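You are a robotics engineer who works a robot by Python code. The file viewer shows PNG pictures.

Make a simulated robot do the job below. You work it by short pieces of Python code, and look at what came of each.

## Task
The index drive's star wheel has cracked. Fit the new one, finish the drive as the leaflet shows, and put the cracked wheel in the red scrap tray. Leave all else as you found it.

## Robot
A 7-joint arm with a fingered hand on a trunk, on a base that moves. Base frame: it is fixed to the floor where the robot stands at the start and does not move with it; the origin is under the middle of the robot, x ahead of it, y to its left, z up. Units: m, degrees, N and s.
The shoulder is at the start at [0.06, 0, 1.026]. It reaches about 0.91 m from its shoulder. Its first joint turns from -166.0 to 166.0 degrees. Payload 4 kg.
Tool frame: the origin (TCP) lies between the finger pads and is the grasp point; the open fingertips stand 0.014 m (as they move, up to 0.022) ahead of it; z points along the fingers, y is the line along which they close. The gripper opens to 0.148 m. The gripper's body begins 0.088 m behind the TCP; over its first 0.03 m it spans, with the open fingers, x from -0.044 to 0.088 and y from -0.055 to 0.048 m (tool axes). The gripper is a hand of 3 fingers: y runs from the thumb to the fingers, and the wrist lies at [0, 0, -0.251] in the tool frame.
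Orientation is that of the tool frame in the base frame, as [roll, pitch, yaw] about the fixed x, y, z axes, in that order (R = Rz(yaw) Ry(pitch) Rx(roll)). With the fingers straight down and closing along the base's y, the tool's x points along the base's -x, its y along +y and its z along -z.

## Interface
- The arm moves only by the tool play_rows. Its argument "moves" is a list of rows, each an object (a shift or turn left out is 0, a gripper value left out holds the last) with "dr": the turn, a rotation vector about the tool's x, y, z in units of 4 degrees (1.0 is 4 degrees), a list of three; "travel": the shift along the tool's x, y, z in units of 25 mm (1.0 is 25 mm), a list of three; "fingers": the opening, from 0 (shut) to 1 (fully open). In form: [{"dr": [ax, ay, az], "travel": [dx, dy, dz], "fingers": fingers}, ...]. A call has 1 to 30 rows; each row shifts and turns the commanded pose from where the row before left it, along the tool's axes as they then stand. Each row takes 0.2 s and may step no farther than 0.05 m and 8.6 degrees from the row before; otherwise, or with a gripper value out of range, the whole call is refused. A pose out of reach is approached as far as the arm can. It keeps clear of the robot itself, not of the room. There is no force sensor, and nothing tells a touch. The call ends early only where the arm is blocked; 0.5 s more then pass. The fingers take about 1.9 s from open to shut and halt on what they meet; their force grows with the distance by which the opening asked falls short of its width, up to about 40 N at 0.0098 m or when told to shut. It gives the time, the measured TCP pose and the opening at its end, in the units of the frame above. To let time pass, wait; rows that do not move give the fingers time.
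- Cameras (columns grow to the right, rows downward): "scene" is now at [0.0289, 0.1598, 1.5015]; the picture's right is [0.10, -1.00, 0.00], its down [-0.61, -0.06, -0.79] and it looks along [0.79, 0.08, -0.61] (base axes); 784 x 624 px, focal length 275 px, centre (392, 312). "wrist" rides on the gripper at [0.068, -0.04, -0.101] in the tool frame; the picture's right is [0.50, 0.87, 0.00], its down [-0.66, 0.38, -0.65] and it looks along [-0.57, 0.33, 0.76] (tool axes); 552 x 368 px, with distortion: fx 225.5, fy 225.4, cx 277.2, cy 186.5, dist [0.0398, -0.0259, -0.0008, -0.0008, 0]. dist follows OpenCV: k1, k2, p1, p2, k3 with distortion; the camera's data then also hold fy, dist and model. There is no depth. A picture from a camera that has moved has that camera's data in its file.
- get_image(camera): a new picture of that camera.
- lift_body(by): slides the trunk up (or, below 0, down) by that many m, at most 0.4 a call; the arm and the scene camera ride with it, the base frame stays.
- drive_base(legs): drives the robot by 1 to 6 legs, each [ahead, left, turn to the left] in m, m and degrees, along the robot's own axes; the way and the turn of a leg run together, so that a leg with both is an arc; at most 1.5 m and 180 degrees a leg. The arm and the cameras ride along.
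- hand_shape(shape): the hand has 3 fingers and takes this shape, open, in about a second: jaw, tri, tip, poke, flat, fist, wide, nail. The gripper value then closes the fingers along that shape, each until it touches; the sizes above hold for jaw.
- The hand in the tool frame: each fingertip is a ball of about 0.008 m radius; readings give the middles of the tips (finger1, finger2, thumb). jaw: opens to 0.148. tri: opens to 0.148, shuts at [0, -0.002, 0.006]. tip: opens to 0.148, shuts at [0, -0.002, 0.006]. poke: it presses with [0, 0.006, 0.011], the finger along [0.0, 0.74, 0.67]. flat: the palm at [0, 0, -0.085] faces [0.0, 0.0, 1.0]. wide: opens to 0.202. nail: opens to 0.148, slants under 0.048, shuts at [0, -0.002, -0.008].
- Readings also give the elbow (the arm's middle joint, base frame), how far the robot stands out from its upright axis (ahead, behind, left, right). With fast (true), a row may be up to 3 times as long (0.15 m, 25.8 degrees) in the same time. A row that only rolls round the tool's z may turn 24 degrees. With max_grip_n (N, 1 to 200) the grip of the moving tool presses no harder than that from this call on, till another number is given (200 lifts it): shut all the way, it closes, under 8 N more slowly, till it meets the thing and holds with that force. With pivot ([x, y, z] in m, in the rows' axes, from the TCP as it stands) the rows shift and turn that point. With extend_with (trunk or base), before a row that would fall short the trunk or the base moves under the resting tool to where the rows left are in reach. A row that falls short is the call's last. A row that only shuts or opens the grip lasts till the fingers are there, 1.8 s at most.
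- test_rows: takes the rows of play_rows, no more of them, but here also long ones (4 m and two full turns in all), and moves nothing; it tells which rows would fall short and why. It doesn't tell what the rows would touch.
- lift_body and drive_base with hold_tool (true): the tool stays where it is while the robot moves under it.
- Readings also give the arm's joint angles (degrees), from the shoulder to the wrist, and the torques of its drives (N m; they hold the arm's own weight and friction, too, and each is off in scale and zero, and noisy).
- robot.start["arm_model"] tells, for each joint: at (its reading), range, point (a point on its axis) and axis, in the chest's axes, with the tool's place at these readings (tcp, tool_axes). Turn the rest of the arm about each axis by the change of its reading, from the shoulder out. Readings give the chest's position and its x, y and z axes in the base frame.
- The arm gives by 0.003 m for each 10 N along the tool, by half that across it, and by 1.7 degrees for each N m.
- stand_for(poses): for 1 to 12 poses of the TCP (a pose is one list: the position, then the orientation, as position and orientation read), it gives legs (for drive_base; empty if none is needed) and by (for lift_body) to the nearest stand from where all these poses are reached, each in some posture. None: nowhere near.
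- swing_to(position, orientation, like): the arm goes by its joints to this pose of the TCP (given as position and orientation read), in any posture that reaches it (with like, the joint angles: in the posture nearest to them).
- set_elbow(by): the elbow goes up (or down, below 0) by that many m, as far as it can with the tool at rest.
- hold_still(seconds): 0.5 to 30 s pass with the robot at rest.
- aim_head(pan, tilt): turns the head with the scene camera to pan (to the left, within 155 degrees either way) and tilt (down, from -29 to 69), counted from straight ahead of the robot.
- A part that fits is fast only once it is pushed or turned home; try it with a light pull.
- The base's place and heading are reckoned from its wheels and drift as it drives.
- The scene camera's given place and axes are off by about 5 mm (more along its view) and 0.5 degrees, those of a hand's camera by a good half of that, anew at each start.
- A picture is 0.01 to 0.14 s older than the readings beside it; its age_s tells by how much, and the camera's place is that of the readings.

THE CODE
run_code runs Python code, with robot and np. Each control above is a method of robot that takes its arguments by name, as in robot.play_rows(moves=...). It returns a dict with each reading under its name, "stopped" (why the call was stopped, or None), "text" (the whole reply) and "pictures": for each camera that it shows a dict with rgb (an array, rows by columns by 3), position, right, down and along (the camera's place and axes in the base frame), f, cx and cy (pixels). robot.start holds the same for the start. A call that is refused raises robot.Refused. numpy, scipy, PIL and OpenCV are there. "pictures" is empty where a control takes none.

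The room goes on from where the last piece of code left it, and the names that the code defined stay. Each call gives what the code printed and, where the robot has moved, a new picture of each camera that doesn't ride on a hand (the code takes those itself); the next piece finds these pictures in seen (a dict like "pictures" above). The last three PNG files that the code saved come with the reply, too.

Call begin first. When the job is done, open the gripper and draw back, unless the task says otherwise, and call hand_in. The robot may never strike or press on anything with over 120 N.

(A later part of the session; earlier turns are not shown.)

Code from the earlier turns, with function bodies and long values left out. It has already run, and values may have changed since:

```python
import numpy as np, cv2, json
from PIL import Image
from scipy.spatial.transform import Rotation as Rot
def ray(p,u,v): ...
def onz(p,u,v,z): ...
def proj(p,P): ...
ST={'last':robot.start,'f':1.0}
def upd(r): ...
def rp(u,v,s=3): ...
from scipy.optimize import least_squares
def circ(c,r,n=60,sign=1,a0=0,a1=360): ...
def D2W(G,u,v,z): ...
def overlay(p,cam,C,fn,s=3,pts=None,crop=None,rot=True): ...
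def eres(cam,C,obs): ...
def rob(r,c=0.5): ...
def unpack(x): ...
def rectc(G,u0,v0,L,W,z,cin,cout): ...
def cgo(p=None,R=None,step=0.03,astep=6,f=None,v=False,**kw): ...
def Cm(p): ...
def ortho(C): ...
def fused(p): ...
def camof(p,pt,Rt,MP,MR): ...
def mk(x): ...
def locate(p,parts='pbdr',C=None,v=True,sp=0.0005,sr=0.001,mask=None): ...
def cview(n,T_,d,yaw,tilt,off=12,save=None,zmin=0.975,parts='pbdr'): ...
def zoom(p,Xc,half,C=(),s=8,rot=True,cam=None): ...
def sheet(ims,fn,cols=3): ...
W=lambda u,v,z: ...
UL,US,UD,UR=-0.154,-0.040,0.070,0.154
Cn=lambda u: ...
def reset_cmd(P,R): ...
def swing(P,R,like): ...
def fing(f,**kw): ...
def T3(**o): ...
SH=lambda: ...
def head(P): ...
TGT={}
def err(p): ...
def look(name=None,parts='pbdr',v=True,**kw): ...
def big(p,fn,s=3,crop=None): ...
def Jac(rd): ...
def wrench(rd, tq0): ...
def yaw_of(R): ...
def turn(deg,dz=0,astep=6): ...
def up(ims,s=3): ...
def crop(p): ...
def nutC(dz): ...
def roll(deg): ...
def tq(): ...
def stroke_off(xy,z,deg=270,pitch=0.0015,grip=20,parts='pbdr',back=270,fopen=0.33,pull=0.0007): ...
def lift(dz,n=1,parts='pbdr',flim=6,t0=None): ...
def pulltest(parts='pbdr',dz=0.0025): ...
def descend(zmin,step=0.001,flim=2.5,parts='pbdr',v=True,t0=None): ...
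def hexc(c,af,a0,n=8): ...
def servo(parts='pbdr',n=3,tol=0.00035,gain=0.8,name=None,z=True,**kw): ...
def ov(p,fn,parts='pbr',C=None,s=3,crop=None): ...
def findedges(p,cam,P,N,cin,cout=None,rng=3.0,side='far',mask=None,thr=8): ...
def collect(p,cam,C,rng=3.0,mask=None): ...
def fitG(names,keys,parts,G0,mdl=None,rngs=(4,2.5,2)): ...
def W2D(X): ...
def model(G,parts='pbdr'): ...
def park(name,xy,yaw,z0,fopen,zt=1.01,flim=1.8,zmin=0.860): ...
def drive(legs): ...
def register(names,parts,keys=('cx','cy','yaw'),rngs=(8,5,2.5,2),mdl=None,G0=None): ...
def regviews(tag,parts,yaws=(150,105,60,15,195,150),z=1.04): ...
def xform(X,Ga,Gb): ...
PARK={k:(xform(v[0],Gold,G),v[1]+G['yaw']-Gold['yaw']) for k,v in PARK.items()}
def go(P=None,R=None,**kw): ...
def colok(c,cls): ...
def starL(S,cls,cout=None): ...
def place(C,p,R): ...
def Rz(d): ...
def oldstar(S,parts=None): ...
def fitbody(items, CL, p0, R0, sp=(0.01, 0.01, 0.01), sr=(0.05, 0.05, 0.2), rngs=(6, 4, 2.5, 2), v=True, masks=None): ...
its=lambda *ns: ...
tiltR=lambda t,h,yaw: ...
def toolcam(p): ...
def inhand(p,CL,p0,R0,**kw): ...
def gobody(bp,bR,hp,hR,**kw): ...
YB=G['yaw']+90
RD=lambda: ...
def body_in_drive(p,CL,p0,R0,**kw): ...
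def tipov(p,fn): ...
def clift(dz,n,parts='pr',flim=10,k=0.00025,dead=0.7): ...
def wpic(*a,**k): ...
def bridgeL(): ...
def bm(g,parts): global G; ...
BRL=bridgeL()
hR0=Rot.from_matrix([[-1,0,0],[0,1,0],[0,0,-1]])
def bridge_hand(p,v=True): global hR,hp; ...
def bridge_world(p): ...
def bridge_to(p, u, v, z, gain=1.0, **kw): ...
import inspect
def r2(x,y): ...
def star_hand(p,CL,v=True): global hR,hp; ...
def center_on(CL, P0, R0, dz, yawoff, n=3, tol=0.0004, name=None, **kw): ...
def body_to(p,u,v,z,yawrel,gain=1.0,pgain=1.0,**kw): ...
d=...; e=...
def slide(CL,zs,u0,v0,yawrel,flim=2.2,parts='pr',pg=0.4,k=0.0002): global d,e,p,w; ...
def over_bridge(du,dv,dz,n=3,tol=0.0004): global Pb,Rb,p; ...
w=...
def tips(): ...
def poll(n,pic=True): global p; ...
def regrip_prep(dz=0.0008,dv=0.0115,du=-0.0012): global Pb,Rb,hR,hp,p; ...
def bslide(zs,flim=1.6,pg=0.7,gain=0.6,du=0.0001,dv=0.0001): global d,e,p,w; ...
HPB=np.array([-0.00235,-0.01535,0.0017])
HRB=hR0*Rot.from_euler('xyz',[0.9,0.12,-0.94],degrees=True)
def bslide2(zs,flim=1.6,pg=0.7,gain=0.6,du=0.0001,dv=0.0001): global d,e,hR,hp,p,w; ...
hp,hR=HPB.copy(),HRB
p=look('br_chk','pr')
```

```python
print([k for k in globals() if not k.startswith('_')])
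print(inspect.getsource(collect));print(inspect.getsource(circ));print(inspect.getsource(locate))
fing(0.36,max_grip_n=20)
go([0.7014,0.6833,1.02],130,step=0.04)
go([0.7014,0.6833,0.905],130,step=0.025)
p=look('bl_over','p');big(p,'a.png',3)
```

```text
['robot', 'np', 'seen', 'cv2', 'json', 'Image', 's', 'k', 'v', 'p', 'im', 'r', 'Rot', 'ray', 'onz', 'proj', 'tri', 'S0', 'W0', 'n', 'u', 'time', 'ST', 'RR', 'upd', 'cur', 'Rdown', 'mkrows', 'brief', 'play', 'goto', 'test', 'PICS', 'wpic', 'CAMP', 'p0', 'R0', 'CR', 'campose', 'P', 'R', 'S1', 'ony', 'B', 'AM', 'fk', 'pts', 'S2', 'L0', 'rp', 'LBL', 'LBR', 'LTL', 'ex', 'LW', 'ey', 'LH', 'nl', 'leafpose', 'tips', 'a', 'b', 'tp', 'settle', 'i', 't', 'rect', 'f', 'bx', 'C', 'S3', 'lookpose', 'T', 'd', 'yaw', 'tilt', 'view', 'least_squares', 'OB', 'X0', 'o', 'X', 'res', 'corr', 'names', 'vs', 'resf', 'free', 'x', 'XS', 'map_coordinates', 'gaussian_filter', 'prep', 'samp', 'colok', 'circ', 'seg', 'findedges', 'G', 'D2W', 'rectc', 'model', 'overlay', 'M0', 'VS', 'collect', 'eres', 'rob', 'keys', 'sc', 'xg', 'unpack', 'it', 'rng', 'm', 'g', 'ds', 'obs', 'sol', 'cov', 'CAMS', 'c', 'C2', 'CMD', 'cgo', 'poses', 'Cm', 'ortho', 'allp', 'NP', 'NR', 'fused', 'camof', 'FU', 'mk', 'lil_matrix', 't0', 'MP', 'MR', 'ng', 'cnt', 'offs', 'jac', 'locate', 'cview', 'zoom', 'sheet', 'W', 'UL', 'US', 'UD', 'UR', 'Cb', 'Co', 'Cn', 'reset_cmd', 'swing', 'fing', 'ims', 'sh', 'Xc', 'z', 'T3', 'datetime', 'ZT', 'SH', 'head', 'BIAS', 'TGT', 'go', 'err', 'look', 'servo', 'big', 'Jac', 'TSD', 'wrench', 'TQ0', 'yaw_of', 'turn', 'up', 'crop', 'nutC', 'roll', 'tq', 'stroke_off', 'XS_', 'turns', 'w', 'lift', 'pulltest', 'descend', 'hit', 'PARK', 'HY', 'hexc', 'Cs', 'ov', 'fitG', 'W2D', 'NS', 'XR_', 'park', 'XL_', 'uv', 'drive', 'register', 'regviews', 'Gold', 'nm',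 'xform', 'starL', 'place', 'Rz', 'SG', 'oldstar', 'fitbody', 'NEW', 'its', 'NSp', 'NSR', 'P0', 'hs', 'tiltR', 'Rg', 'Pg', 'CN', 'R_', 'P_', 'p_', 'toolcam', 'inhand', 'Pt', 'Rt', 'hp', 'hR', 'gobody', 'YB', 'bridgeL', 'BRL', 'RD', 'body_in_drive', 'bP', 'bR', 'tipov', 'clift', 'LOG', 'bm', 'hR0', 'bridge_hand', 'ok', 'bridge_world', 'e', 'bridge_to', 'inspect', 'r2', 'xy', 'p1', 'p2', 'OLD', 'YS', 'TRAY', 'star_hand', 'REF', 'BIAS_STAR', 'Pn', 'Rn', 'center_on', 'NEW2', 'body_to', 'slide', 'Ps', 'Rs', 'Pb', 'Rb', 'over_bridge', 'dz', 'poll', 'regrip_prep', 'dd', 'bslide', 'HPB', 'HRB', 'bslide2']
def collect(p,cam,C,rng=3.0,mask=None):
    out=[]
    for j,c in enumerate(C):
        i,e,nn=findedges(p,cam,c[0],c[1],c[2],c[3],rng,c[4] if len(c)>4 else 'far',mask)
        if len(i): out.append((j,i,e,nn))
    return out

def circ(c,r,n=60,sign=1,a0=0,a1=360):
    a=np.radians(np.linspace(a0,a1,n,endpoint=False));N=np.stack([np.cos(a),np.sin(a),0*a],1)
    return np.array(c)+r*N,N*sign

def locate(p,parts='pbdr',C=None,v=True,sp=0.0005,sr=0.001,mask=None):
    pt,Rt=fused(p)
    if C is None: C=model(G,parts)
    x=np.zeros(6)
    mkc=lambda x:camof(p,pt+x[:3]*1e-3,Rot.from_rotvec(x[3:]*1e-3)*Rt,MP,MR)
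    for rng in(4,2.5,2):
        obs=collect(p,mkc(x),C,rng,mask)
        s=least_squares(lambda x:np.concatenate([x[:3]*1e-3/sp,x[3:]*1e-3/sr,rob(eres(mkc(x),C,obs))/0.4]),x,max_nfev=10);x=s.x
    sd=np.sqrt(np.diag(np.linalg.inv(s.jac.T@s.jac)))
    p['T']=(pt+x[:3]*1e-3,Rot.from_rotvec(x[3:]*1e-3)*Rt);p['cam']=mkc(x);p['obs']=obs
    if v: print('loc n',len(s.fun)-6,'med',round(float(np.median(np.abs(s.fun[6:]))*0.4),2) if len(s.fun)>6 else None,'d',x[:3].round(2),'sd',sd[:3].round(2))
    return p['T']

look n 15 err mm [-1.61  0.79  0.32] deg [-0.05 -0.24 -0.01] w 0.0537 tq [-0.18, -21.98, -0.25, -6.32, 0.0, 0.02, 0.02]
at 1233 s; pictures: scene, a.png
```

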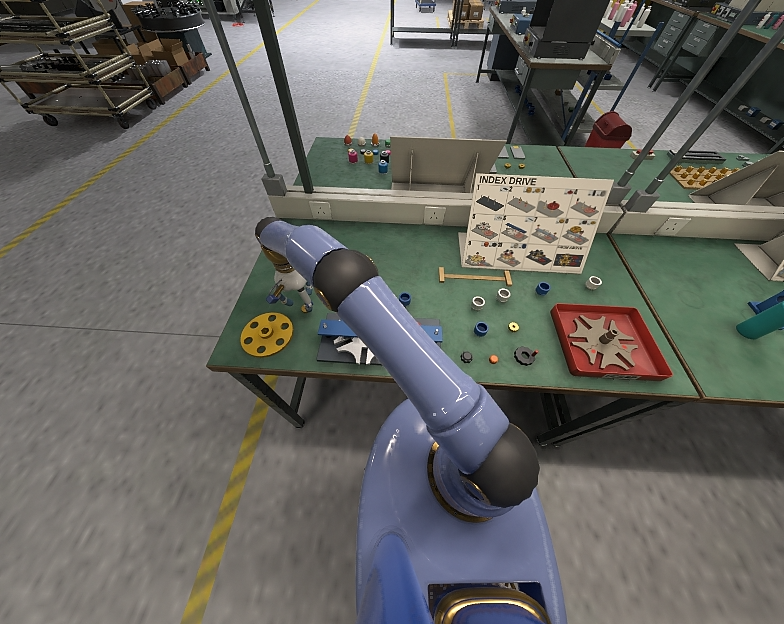

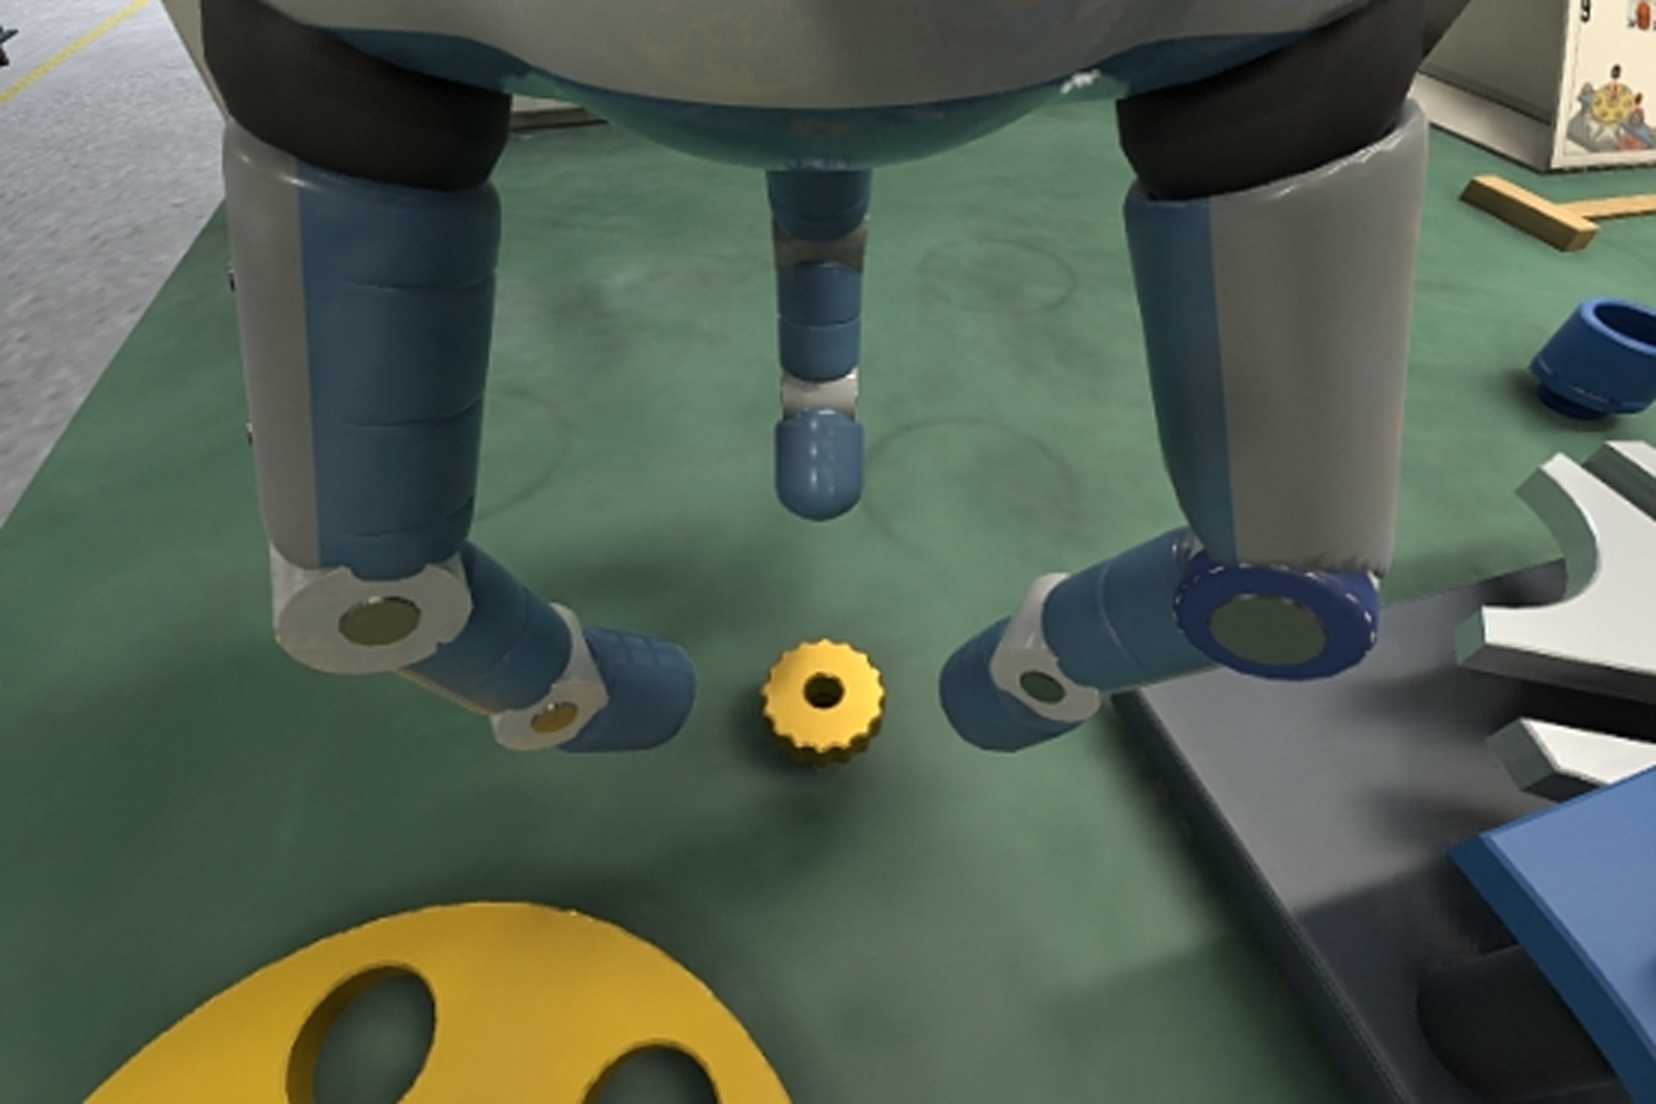

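```python
def holeL(r,cls='brass'): return [(*circ([0,0,0],r,40,-1),cls,None)]
def fitring(items,P0,r0,cls,sign=-1,freez=True,freer=True,cout=None,a0=0,a1=360,R=None,rngs=(4,2.5,2),v=True):
    x=np.r_[np.array(P0)*1e3,r0*1e3];x0=x.copy();R=Rot.identity() if R is None else R
    mkC=lambda x:place([(*circ([0,0,0],x[3]*1e-3,48,sign,a0,a1),cls,cout)],x[:3]*1e-3,R)
    sp=np.array([5,5,3 if freez else 0.02,1 if freer else 0.005])
    for rng in rngs:
        obs=[collect(p,c,mkC(x),rng) for p,c in items]
        s=least_squares(lambda x:np.concatenate([(x-x0)/sp]+[rob(eres(c,mkC(x),o))/0.4 for (p,c),o in zip(items,obs)]),x,max_nfev=12);x=s.x
    if v: print('   ring',x.round(2),'n',len(s.fun)-4,'med',np.round(np.median(np.abs(s.fun[4:]))*0.4,2) if len(s.fun)>4 else None)
    return x[:3]*1e-3,x[3]*1e-3
pa=p
X=onz(p['cam'],*rp(824,690),0.8642);print(X)
X,rh=fitring([(pa,pa['cam'])],X,0.0042,'brass',freez=False)
go(TGT['p']+np.r_[(X-p['T'][0])[:2],-0.025],step=0.012);p=look('bl_over2','p');pb=p
X,rh=fitring([(pa,pa['cam']),(pb,pb['cam'])],X,rh,'brass')
X2,rh=fitring([(pb,pb['cam'])],X,rh,'brass',freez=False)
big(p,'a.png',3)
```

```text
[0.6998 0.6827 0.8642]
   ring [699.85 682.74 864.2    4.2 ] n 0 med None
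look n 19 err mm [-1.34  1.64  0.6 ] deg [-0.01 -0.24 -0.08] w 0.0537 tq [-0.16, -22.03, -0.27, -6.19, 0.0, -0.02, 0.0]
   ring [699.85 682.74 864.2    4.2 ] n 0 med None
   ring [699.85 682.74 864.2    4.2 ] n 0 med None
at 1235 s; pictures: scene, a.png
```

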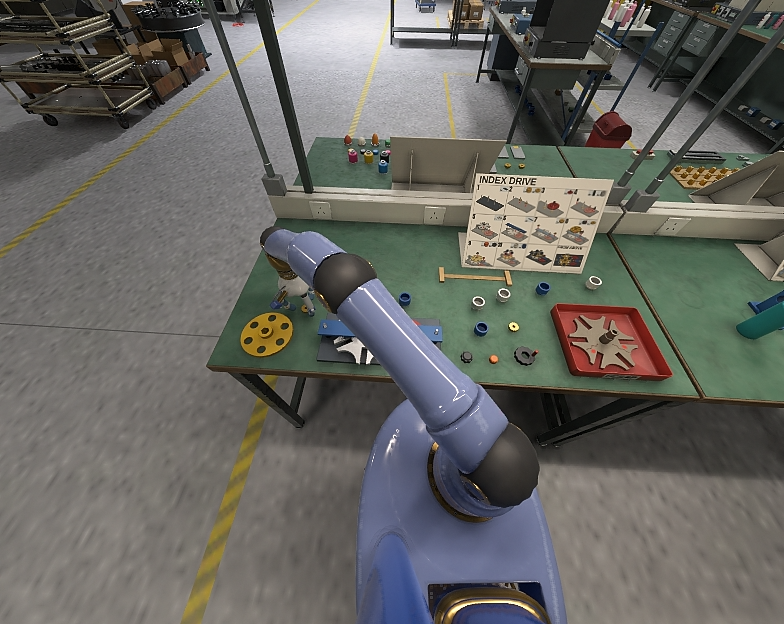

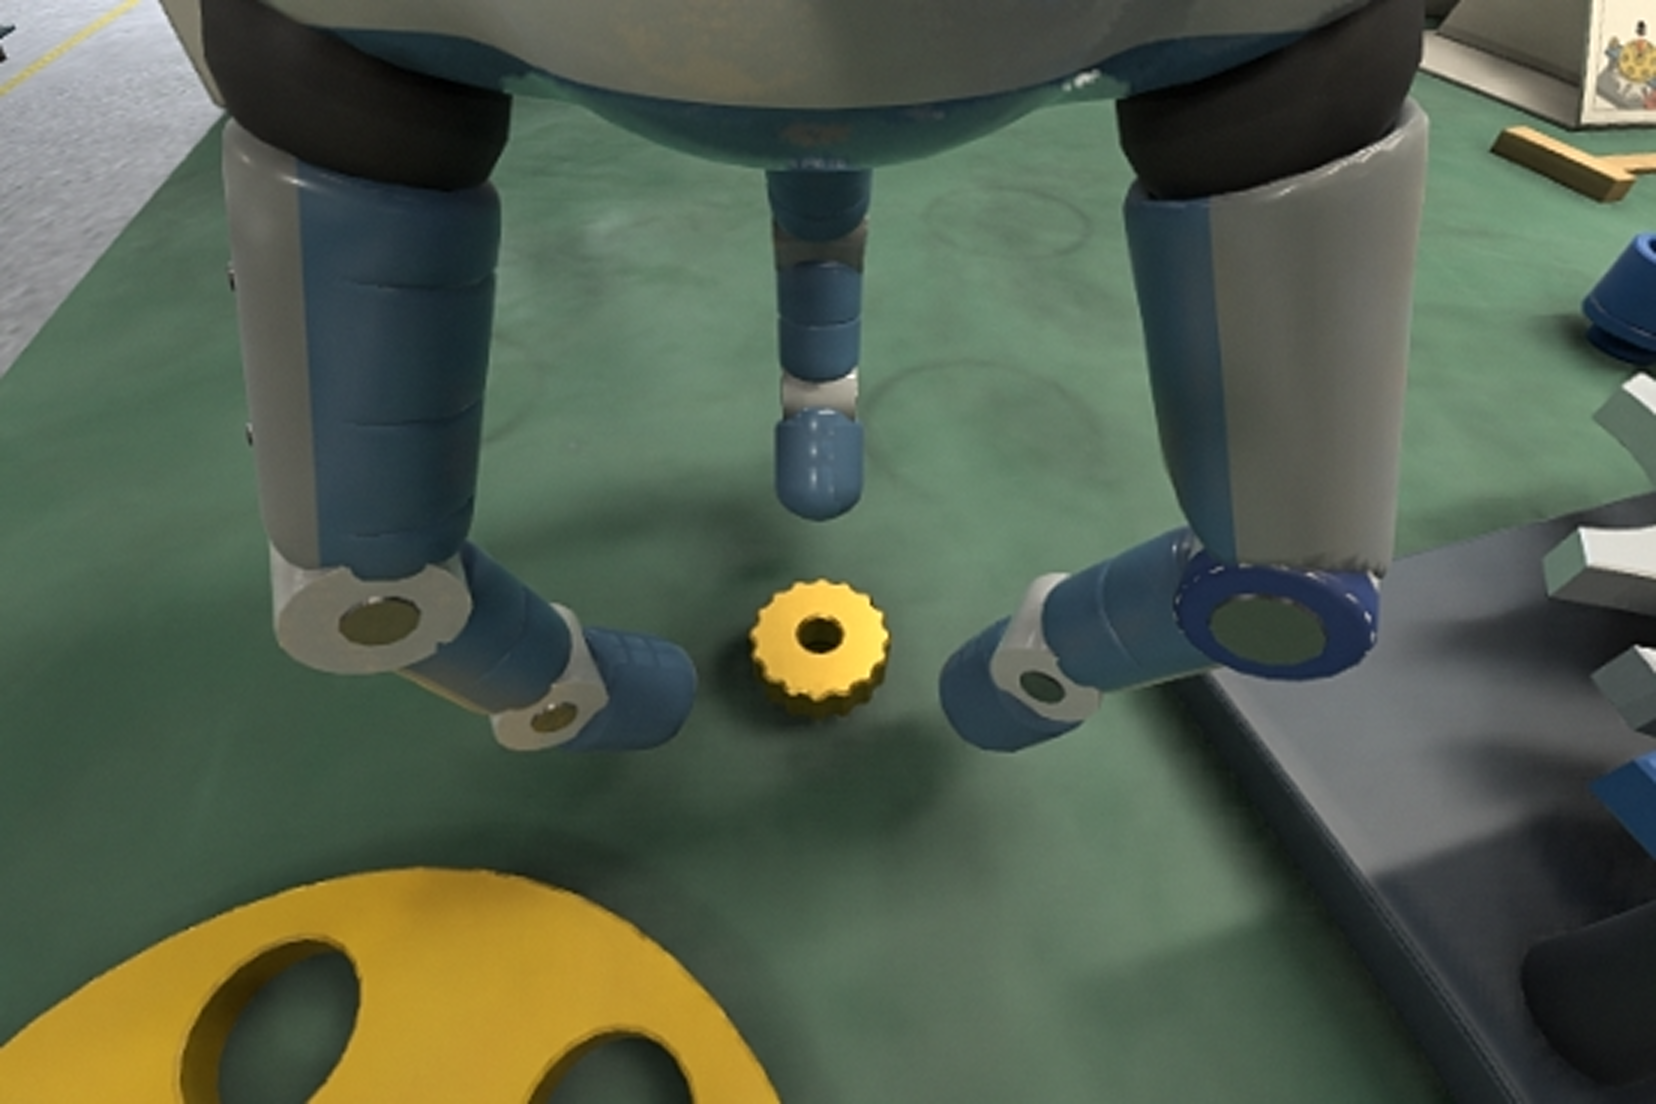

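```python
def rays(cam,uv):
    return np.array([ray(cam,u,v)[1] for u,v in uv])
def face(p,cam,X0,half=0.022,chan=lambda im:im[...,0]-0.5*im[...,2],frac=0.55,N=260,R=None):
    # orthorectify the plane through X0, return the centre/area of the bright face and of its hole
    R=Rot.identity() if R is None else R
    g=np.linspace(-half,half,N);gx,gy=np.meshgrid(g,g)
    Pp=np.array(X0)+R.apply(np.stack([gx.ravel(),gy.ravel(),0*gx.ravel()],1))
    uv=np.array(proj(cam,Pp));uv=uv if uv.shape[-1]==2 else uv.T
    im=cv2.remap(p['rgb'].astype(np.float32),uv[:,0].reshape(N,N).astype(np.float32),uv[:,1].reshape(N,N).astype(np.float32),cv2.INTER_CUBIC)
    return im,g
def nutfit(p,cam,X0,v=True,R=None,rin=0.007,rout=0.011):
    im,g=face(p,cam,X0,R=R);c=im[...,0]-0.4*im[...,2];rr=np.hypot(*np.meshgrid(g,g))
    top=np.percentile(c[(rr>rin)&(rr<rout)],40);m=(c>0.66*top).astype(np.uint8)
    cs,h=cv2.findContours(m,cv2.RETR_CCOMP,cv2.CHAIN_APPROX_NONE);px=g[1]-g[0]
    i=max(range(len(cs)),key=lambda i:cv2.contourArea(cs[i]));ch=[j for j in range(len(cs)) if h[0][j][3]==i]
    def cen(c_):
        M=cv2.moments(c_);return np.array([g[0]+M['m10']/M['m00']*px,g[0]+M['m01']/M['m00']*px]),np.sqrt(M['m00']/np.pi)*px
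    co,ro=cen(cs[i]);ci,ri=cen(cs[max(ch,key=lambda j:cv2.contourArea(cs[j]))]) if ch else (co*np.nan,np.nan)
    if v: print('   outer',(co*1e3).round(2),round(ro*1e3,2),'hole',(ci*1e3).round(2),round(ri*1e3,2))
    ST['face']=im;return co,ro,ci,ri
for z in (0.8622,0.8642,0.8662):
    for q in (pa,pb): nutfit(q,q['cam'],[X[0],X[1],z])
Image.fromarray(ST['face'].clip(0,255).astype(np.uint8)).save('a.png')
```

```text
   outer [ 0.5  -0.32] 13.79 hole [ 0.77 -0.15] 4.87
   outer [1.04 0.15] 13.91 hole [1.11 0.27] 4.93
   outer [-0.54  0.07] 13.6 hole [-0.27  0.24] 4.8
   outer [-0.2   0.59] 13.68 hole [-0.14  0.74] 4.86
   outer [-1.56  0.45] 13.42 hole [-1.3   0.61] 4.73
   outer [-1.44  1.05] 13.45 hole [-1.39  1.19] 4.78
at 1235 s; pictures: a.png
```

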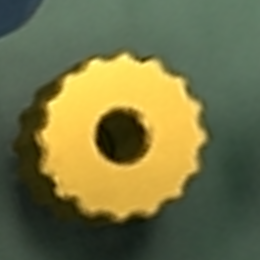

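```python
def center_nut(X,dz,n=3,tol=0.0004,parts='p'):
    global p
    X=np.array(X,float)
    for i in range(n):
        p=look('cn',parts,v=False);co,ro,ci,ri=nutfit(p,p['cam'],X,v=False);X[:2]+=(co+ci)/2
        e=X+[0,0,dz]-p['T'][0];print('  rel err',(e*1e3).round(2),'X',X.round(4),'r',round(ro*1e3,2),round(ri*1e3,2))
        if np.abs(e).max()<tol or i==n-1: break
        go(TGT['p']+0.85*e,step=0.006)
    return X
def nut_hand(p,zh,v=True):
    # centre of the nut's top face in tool axes, at tool z = zh
    Rf=Rot.from_euler('x',180,degrees=True)
    X0=np.array([0,0,zh]);co,ro,ci,ri=nutfit(p,toolcam(p),X0,v=False,R=Rf)
    c=X0+Rf.apply([*ci,0]);c2=X0+Rf.apply([*co,0])
    tp=np.array(ST['last']['fingertips']);A=2*(tp[1:,:2]-tp[0,:2]);cc=np.linalg.solve(A,(tp[1:,:2]**2).sum(1)-(tp[0,:2]**2).sum())
    if v: print('   nut in hand hole',(c*1e3).round(2),'outer',(c2*1e3).round(2),'r',round(ro*1e3,2),round(ri*1e3,2),'tips centre',(cc*1e3).round(2),'tipz',(tp[:,2]*1e3).round(1),'w',ST['last']['grip_width'])
    return c,ro
def tips(): return np.round(np.array(ST['last']['fingertips'])*1e3,1).tolist()
X=np.array([X[0]-0.0002,X[1]+0.0006,0.8642]);ST['t0']=tq()
go(TGT['p']+np.r_[(X-p['T'][0])[:2],-0.008],step=0.005)
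X=center_nut(X,0.0035);print(wrench(ST['last'],ST['t0']).round(2))
fing(0,max_grip_n=20);p=look('blg','p',v=False);zh=p['T'][0][2]-X[2];print(zh,wrench(ST['last'],ST['t0']).round(2));nut_hand(p,zh)
go(TGT['p']+[0,0,0.012],step=0.004);p=look('blg2','p',v=False);nut_hand(p,zh)
big(p,'a.png',3)
```

```text
rel err [ 0.75 -0.51 -5.86] X [0.6997 0.6824 0.8642] r 13.79 4.85
  rel err [-1.08  0.36 -0.03] X [0.6996 0.6837 0.8642] r 13.68 4.77
  rel err [ 0.06  0.11 -0.1 ] X [0.7011 0.6839 0.8642] r 13.74 4.79
[-0.08  0.03 -0.17 -0.01]
0.002620061119275263 [ 0.06 -0.06  0.45 -0.  ]
   nut in hand hole [1.16 0.09 2.62] outer [ 1.15 -0.07  2.62] r 13.24 4.73 tips centre [-0.04  0.32] tipz [5.8 6.2 5.8] w 0.0249
   nut in hand hole [1.22 0.19 2.62] outer [ 1.21 -0.06  2.62] r 13.24 4.77 tips centre [0.58 0.15] tipz [5.  5.7 5.8] w 0.0249
at 1242 s; pictures: scene, a.png
```

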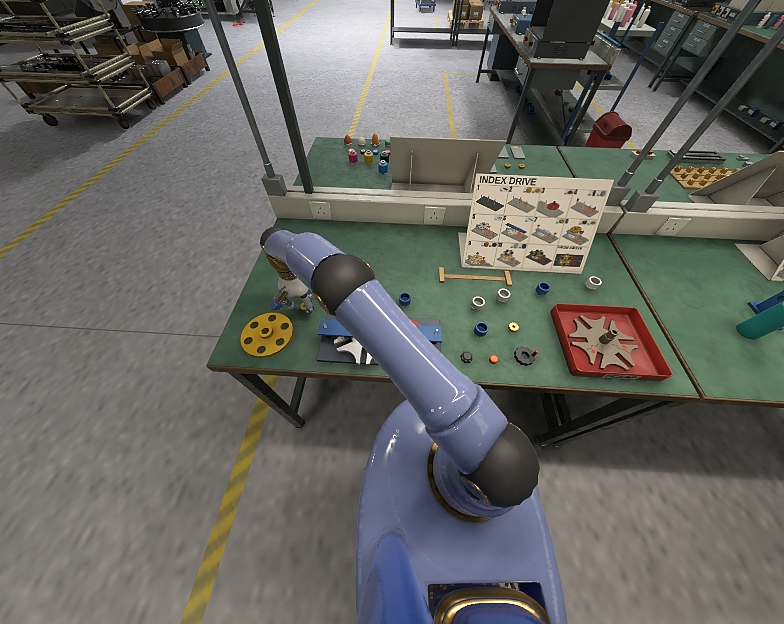

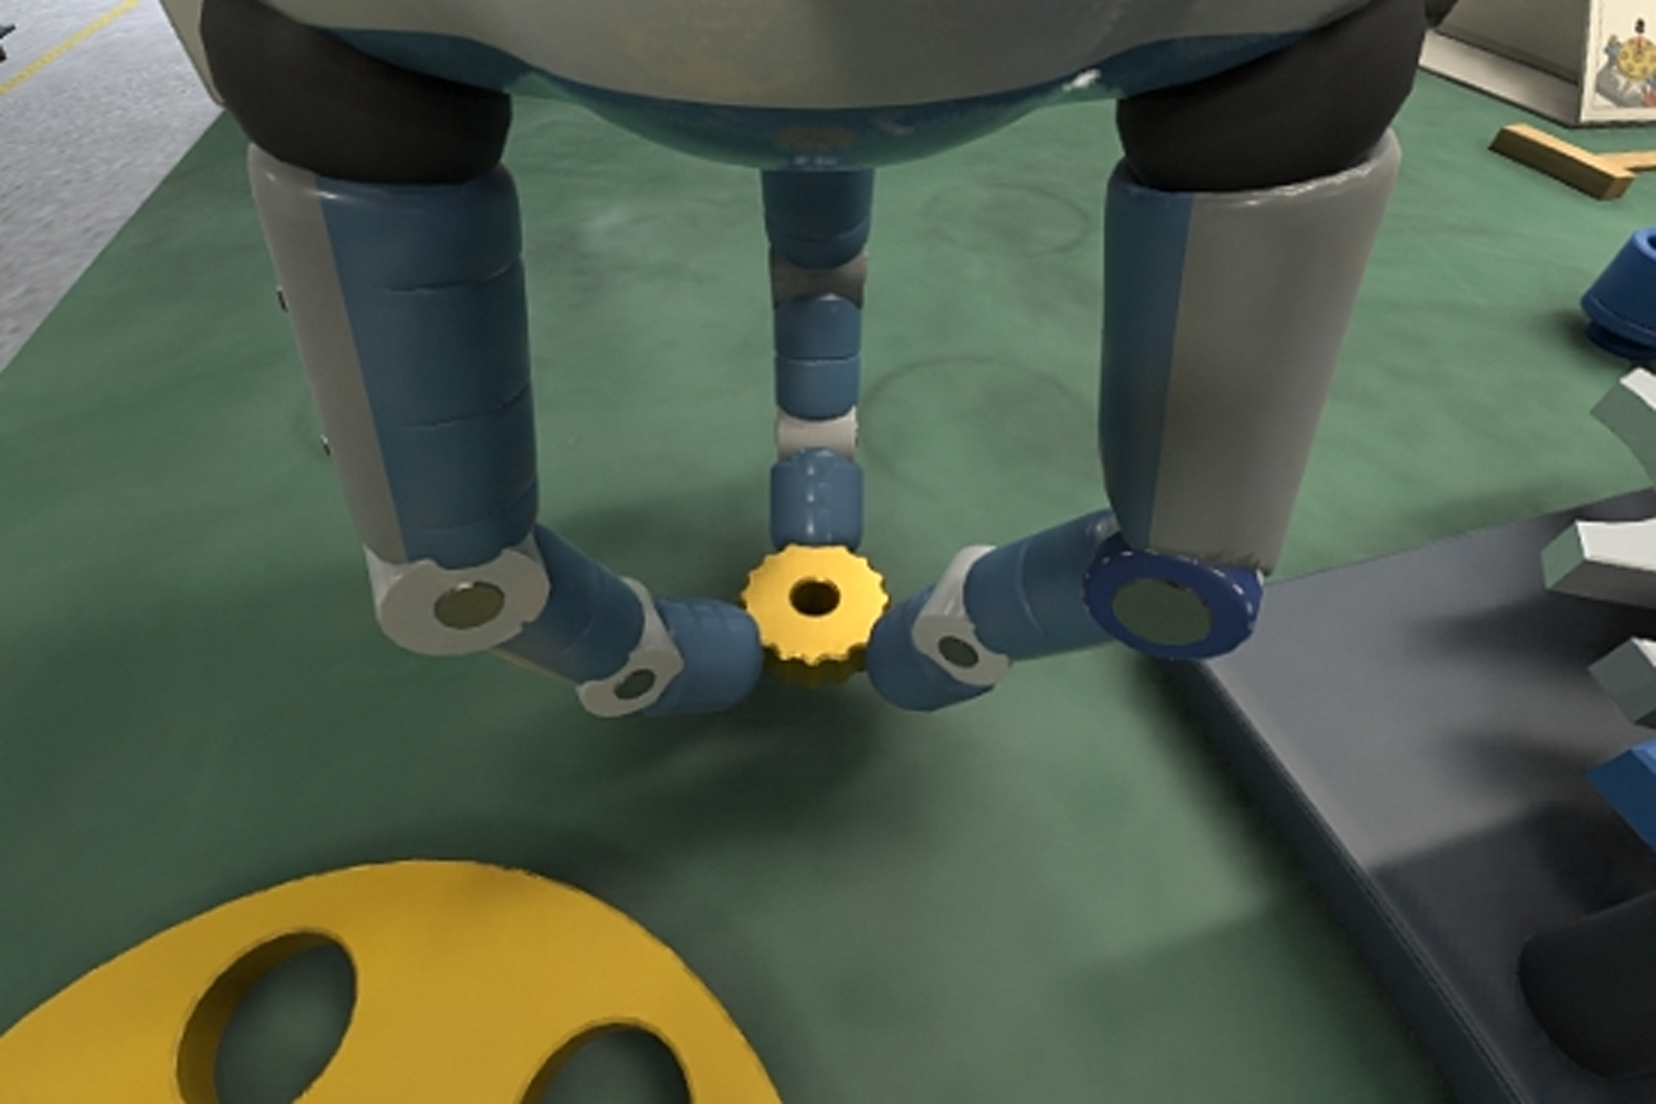

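```python
HN=np.array([0.0006,0.0004,0.0035])
def part_to(p,u,v,z,h,pg=0.8,**kw):
    Pt,Rt=p['T'];P=Pt+Rt.apply(h);return go(TGT['p']+(W(u,v,z)-P)*[pg,pg,1],**kw)
def part_pos(p,h): Pt,Rt=p['T'];return W2D(Pt+Rt.apply(h))
def pslide(u,v,zs,h,parts='pbr',flim=1.8,pg=0.7,k=0.0002,step=0.004):
    global p,w
    for z in zs:
        part_to(p,u,v,z,h,pg=pg,step=step);p=look('ps',parts,v=False);w=wrench(ST['last'],ST['t0'])
        print('  part uvz',part_pos(p,h).round(4),'F',w.round(2),'w',ST['last']['grip_width'],'nobs',sum(len(o[1]) for o in p['obs']))
        if w[2]<-flim: print('contact');return False
    return True
go([*TGT['p'][:2],0.985],step=0.025)
go(W(UL,0,0.985),100,step=0.03)
go(W(UL,0,0.958),step=0.012)
p=servo('pbr',n=3);nut_hand(p,0.0035);ST['t0']=tq()
big(p,'a.png',3)
pslide(UL,0,[0.950,0.946],HN)
big(p,'b.png',3)
```

```text
look n 117 err mm [-1.23  1.45  1.79] deg [-0.09  0.13  0.1 ] w 0.0242 tq [-0.06, -16.7, -0.68, -5.74, 0.0, -0.02, 0.0]
look n 104 err mm [-0.18  0.83 -0.41] deg [-0.11  0.05  0.07] w 0.0242 tq [-0.34, -16.59, -0.41, -5.92, 0.0, -0.01, 0.03]
look n 104 err mm [-0.21  0.2   0.25] deg [-0.12  0.07  0.09] w 0.0242 tq [-0.19, -16.44, -0.66, -5.75, -0.01, 0.01, -0.03]
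   nut in hand hole [1.24 0.72 3.5 ] outer [1.33 0.84 3.5 ] r 13.58 4.72 tips centre [0.41 0.5 ] tipz [6.3 5.8 5.8] w 0.0242
  part uvz [-0.1547  0.0003  0.9506] F [ 0.01  0.01 -0.14 -0.03] w 0.0244 nobs 122
  part uvz [-0.1533  0.0001  0.9455] F [ 0.09  0.13 -0.39 -0.03] w 0.0242 nobs 129
at 1251 s; pictures: scene, a.png, b.png
```

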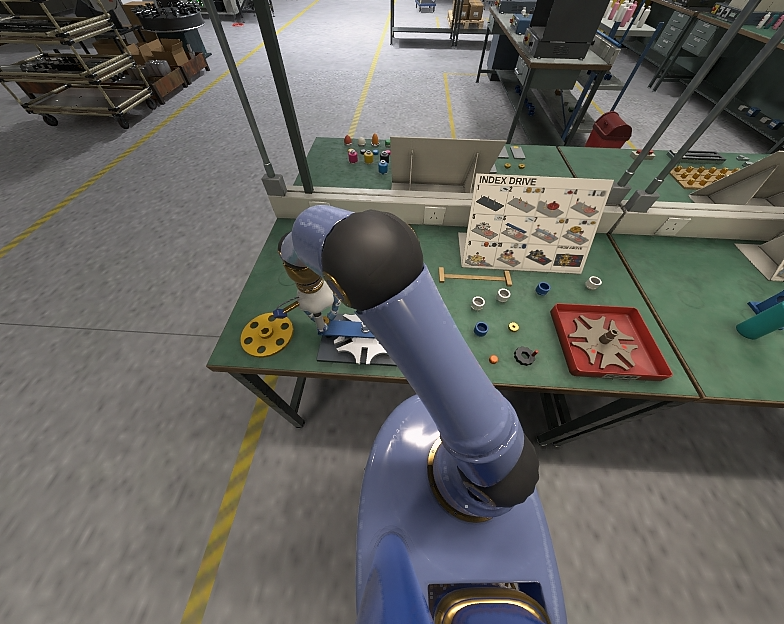

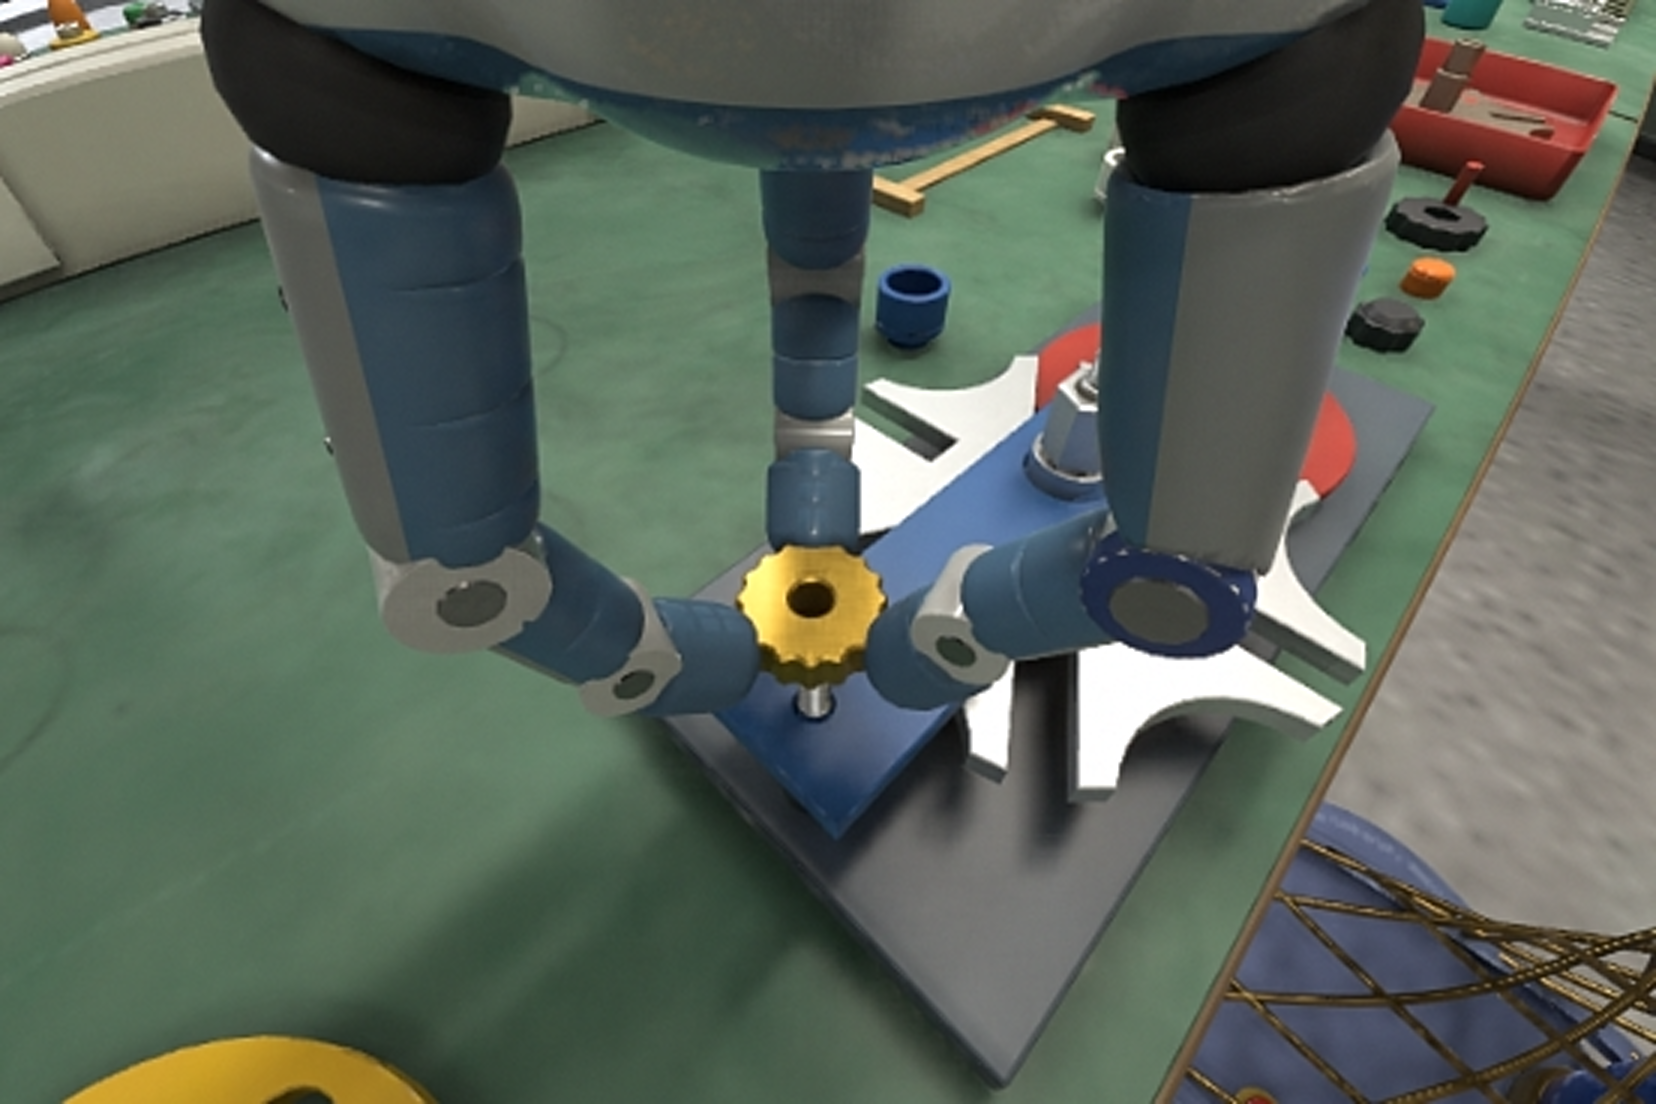

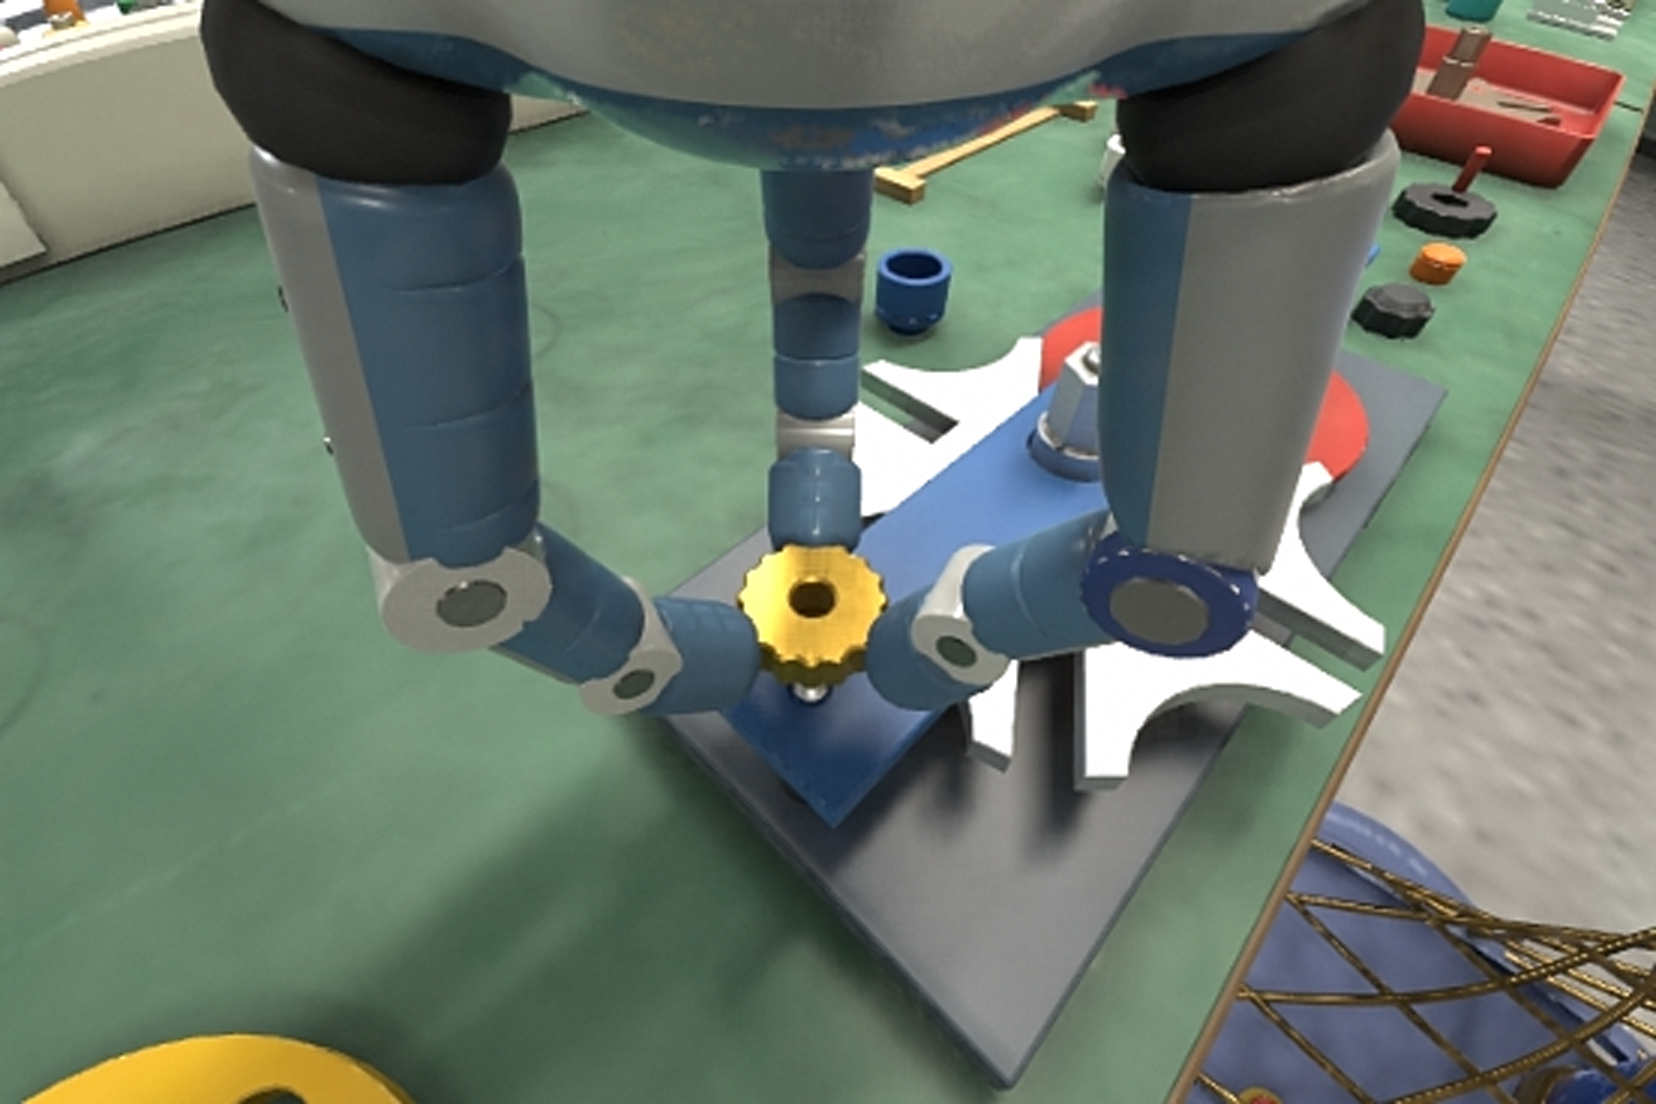

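```python
c,ro=nut_hand(p,0.0035);HN=np.array([0.0009,0.0006,0.0035])
pslide(UL,0,[0.9435,0.942,0.9405,0.939,0.937,0.935,0.9335,0.932,0.931],HN,pg=0.5)
nut_hand(p,0.0035)
big(p,'b.png',3)
```

```text
nut in hand hole [1.07 0.59 3.5 ] outer [1.14 0.67 3.5 ] r 13.59 4.67 tips centre [0.34 0.46] tipz [5.2 5.8 5.8] w 0.0242
  part uvz [-0.154   0.0001  0.9431] F [ 0.09 -0.18 -0.07 -0.04] w 0.0242 nobs 108
  part uvz [-0.1537 -0.      0.9431] F [ 0.23 -1.78 -1.35 -0.02] w 0.0247 nobs 108
  part uvz [-0.1538  0.      0.9401] F [ 0.07 -0.71  0.01 -0.01] w 0.0242 nobs 113
  part uvz [-0.154  -0.0001  0.939 ] F [ 0.79 -2.37 -0.93 -0.04] w 0.0243 nobs 120
  part uvz [-0.1541  0.      0.9369] F [ 0.08 -0.2   0.26 -0.05] w 0.0245 nobs 109
  part uvz [-0.1544 -0.0001  0.9347] F [ 0.66 -1.8   0.05 -0.05] w 0.0245 nobs 118
  part uvz [-0.1548 -0.0004  0.9333] F [ 0.46 -2.89  0.17 -0.03] w 0.0245 nobs 119
  part uvz [-0.1549 -0.0004  0.9332] F [ 0.45 -3.04 -1.25 -0.05] w 0.0245 nobs 121
  part uvz [-0.1545 -0.0004  0.9328] F [ 0.43 -4.75 -5.04 -0.07] w 0.0246 nobs 118
contact
   nut in hand hole [1.26 1.07 3.5 ] outer [1.49 1.14 3.5 ] r 13.71 4.7 tips centre [1.8  0.55] tipz [4.2 5.1 5.8] w 0.0246
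at 1262 s; pictures: scene, b.png
```

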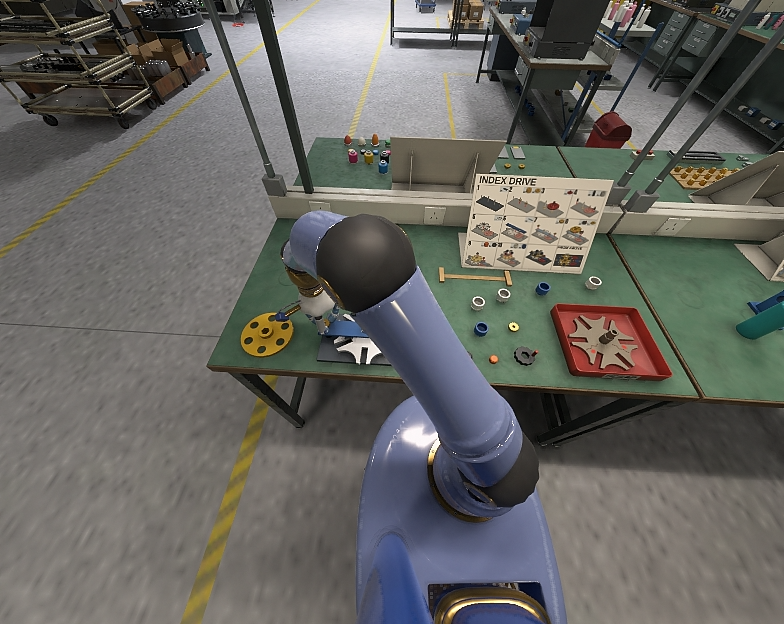

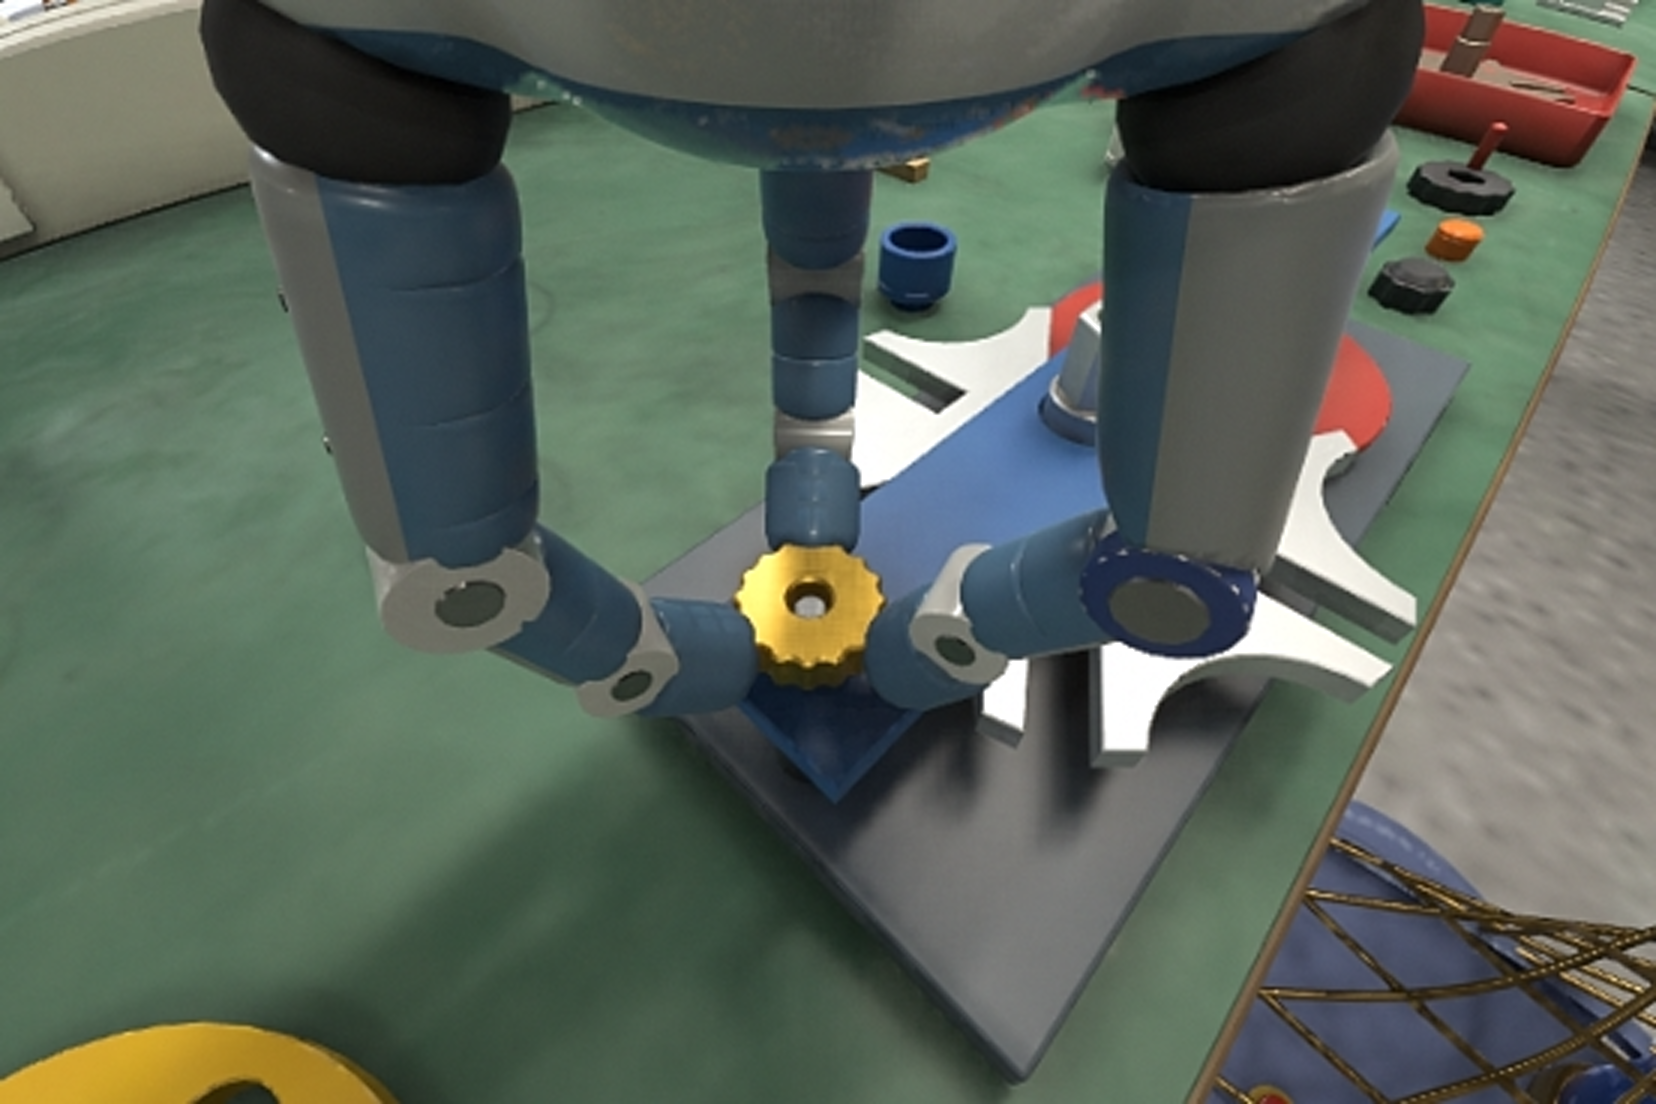

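```python
def ease(fz=None,k=0.0003,n=2,parts='pbr',dead=0.9):
    global p,w
    for i in range(n):
        w=wrench(ST['last'],ST['t0']);dd=np.where(np.abs(w[:2])>dead,-k*w[:2],0).clip(-0.0015,0.0015)
        dz=0 if fz is None or abs(w[2]-fz)<1 else float(np.clip(-k*(w[2]-fz),-0.001,0.001))
        if not dd.any() and not dz: break
        go(TGT['p']+[dd[0],dd[1],dz],step=0.002);p=look('ease',parts,v=False);w=wrench(ST['last'],ST['t0']);print('   ease F',w.round(2))
ease(-2.5)
for i in range(3):
    turn(-35,dz=-35/360*0.0015,astep=7);p=look('t','pbr',v=False);w=wrench(ST['last'],ST['t0'])
    print('yaw',round(yaw_of(TGT['R'])),'F',w.round(2),'TCP',W2D(p['T'][0]).round(4),'q7',ST['last']['joint angles'][6]);ease(-2.5,n=1)
big(p,'b.png',2)
```

```text
ease F [ 0.57 -1.49 -4.17 -0.05]
   ease F [ 0.41 -1.56 -3.8  -0.07]
yaw 65 F [ 2.45 -3.13 -3.51 -0.11] TCP [-0.1548 -0.0004  0.9358] q7 54.3
   ease F [ 1.   -1.22 -3.63 -0.09]
yaw 30 F [ 1.02 -3.75 -3.32 -0.09] TCP [-0.1547 -0.0006  0.935 ] q7 84.7
   ease F [-0.02 -1.22 -3.36 -0.13]
yaw -5 F [-0.39 -0.96 -0.77 -0.12] TCP [-0.1546 -0.0009  0.9351] q7 114.0
   ease F [-1.58 -1.01 -2.37 -0.15]
at 1274 s; pictures: scene, b.png
```

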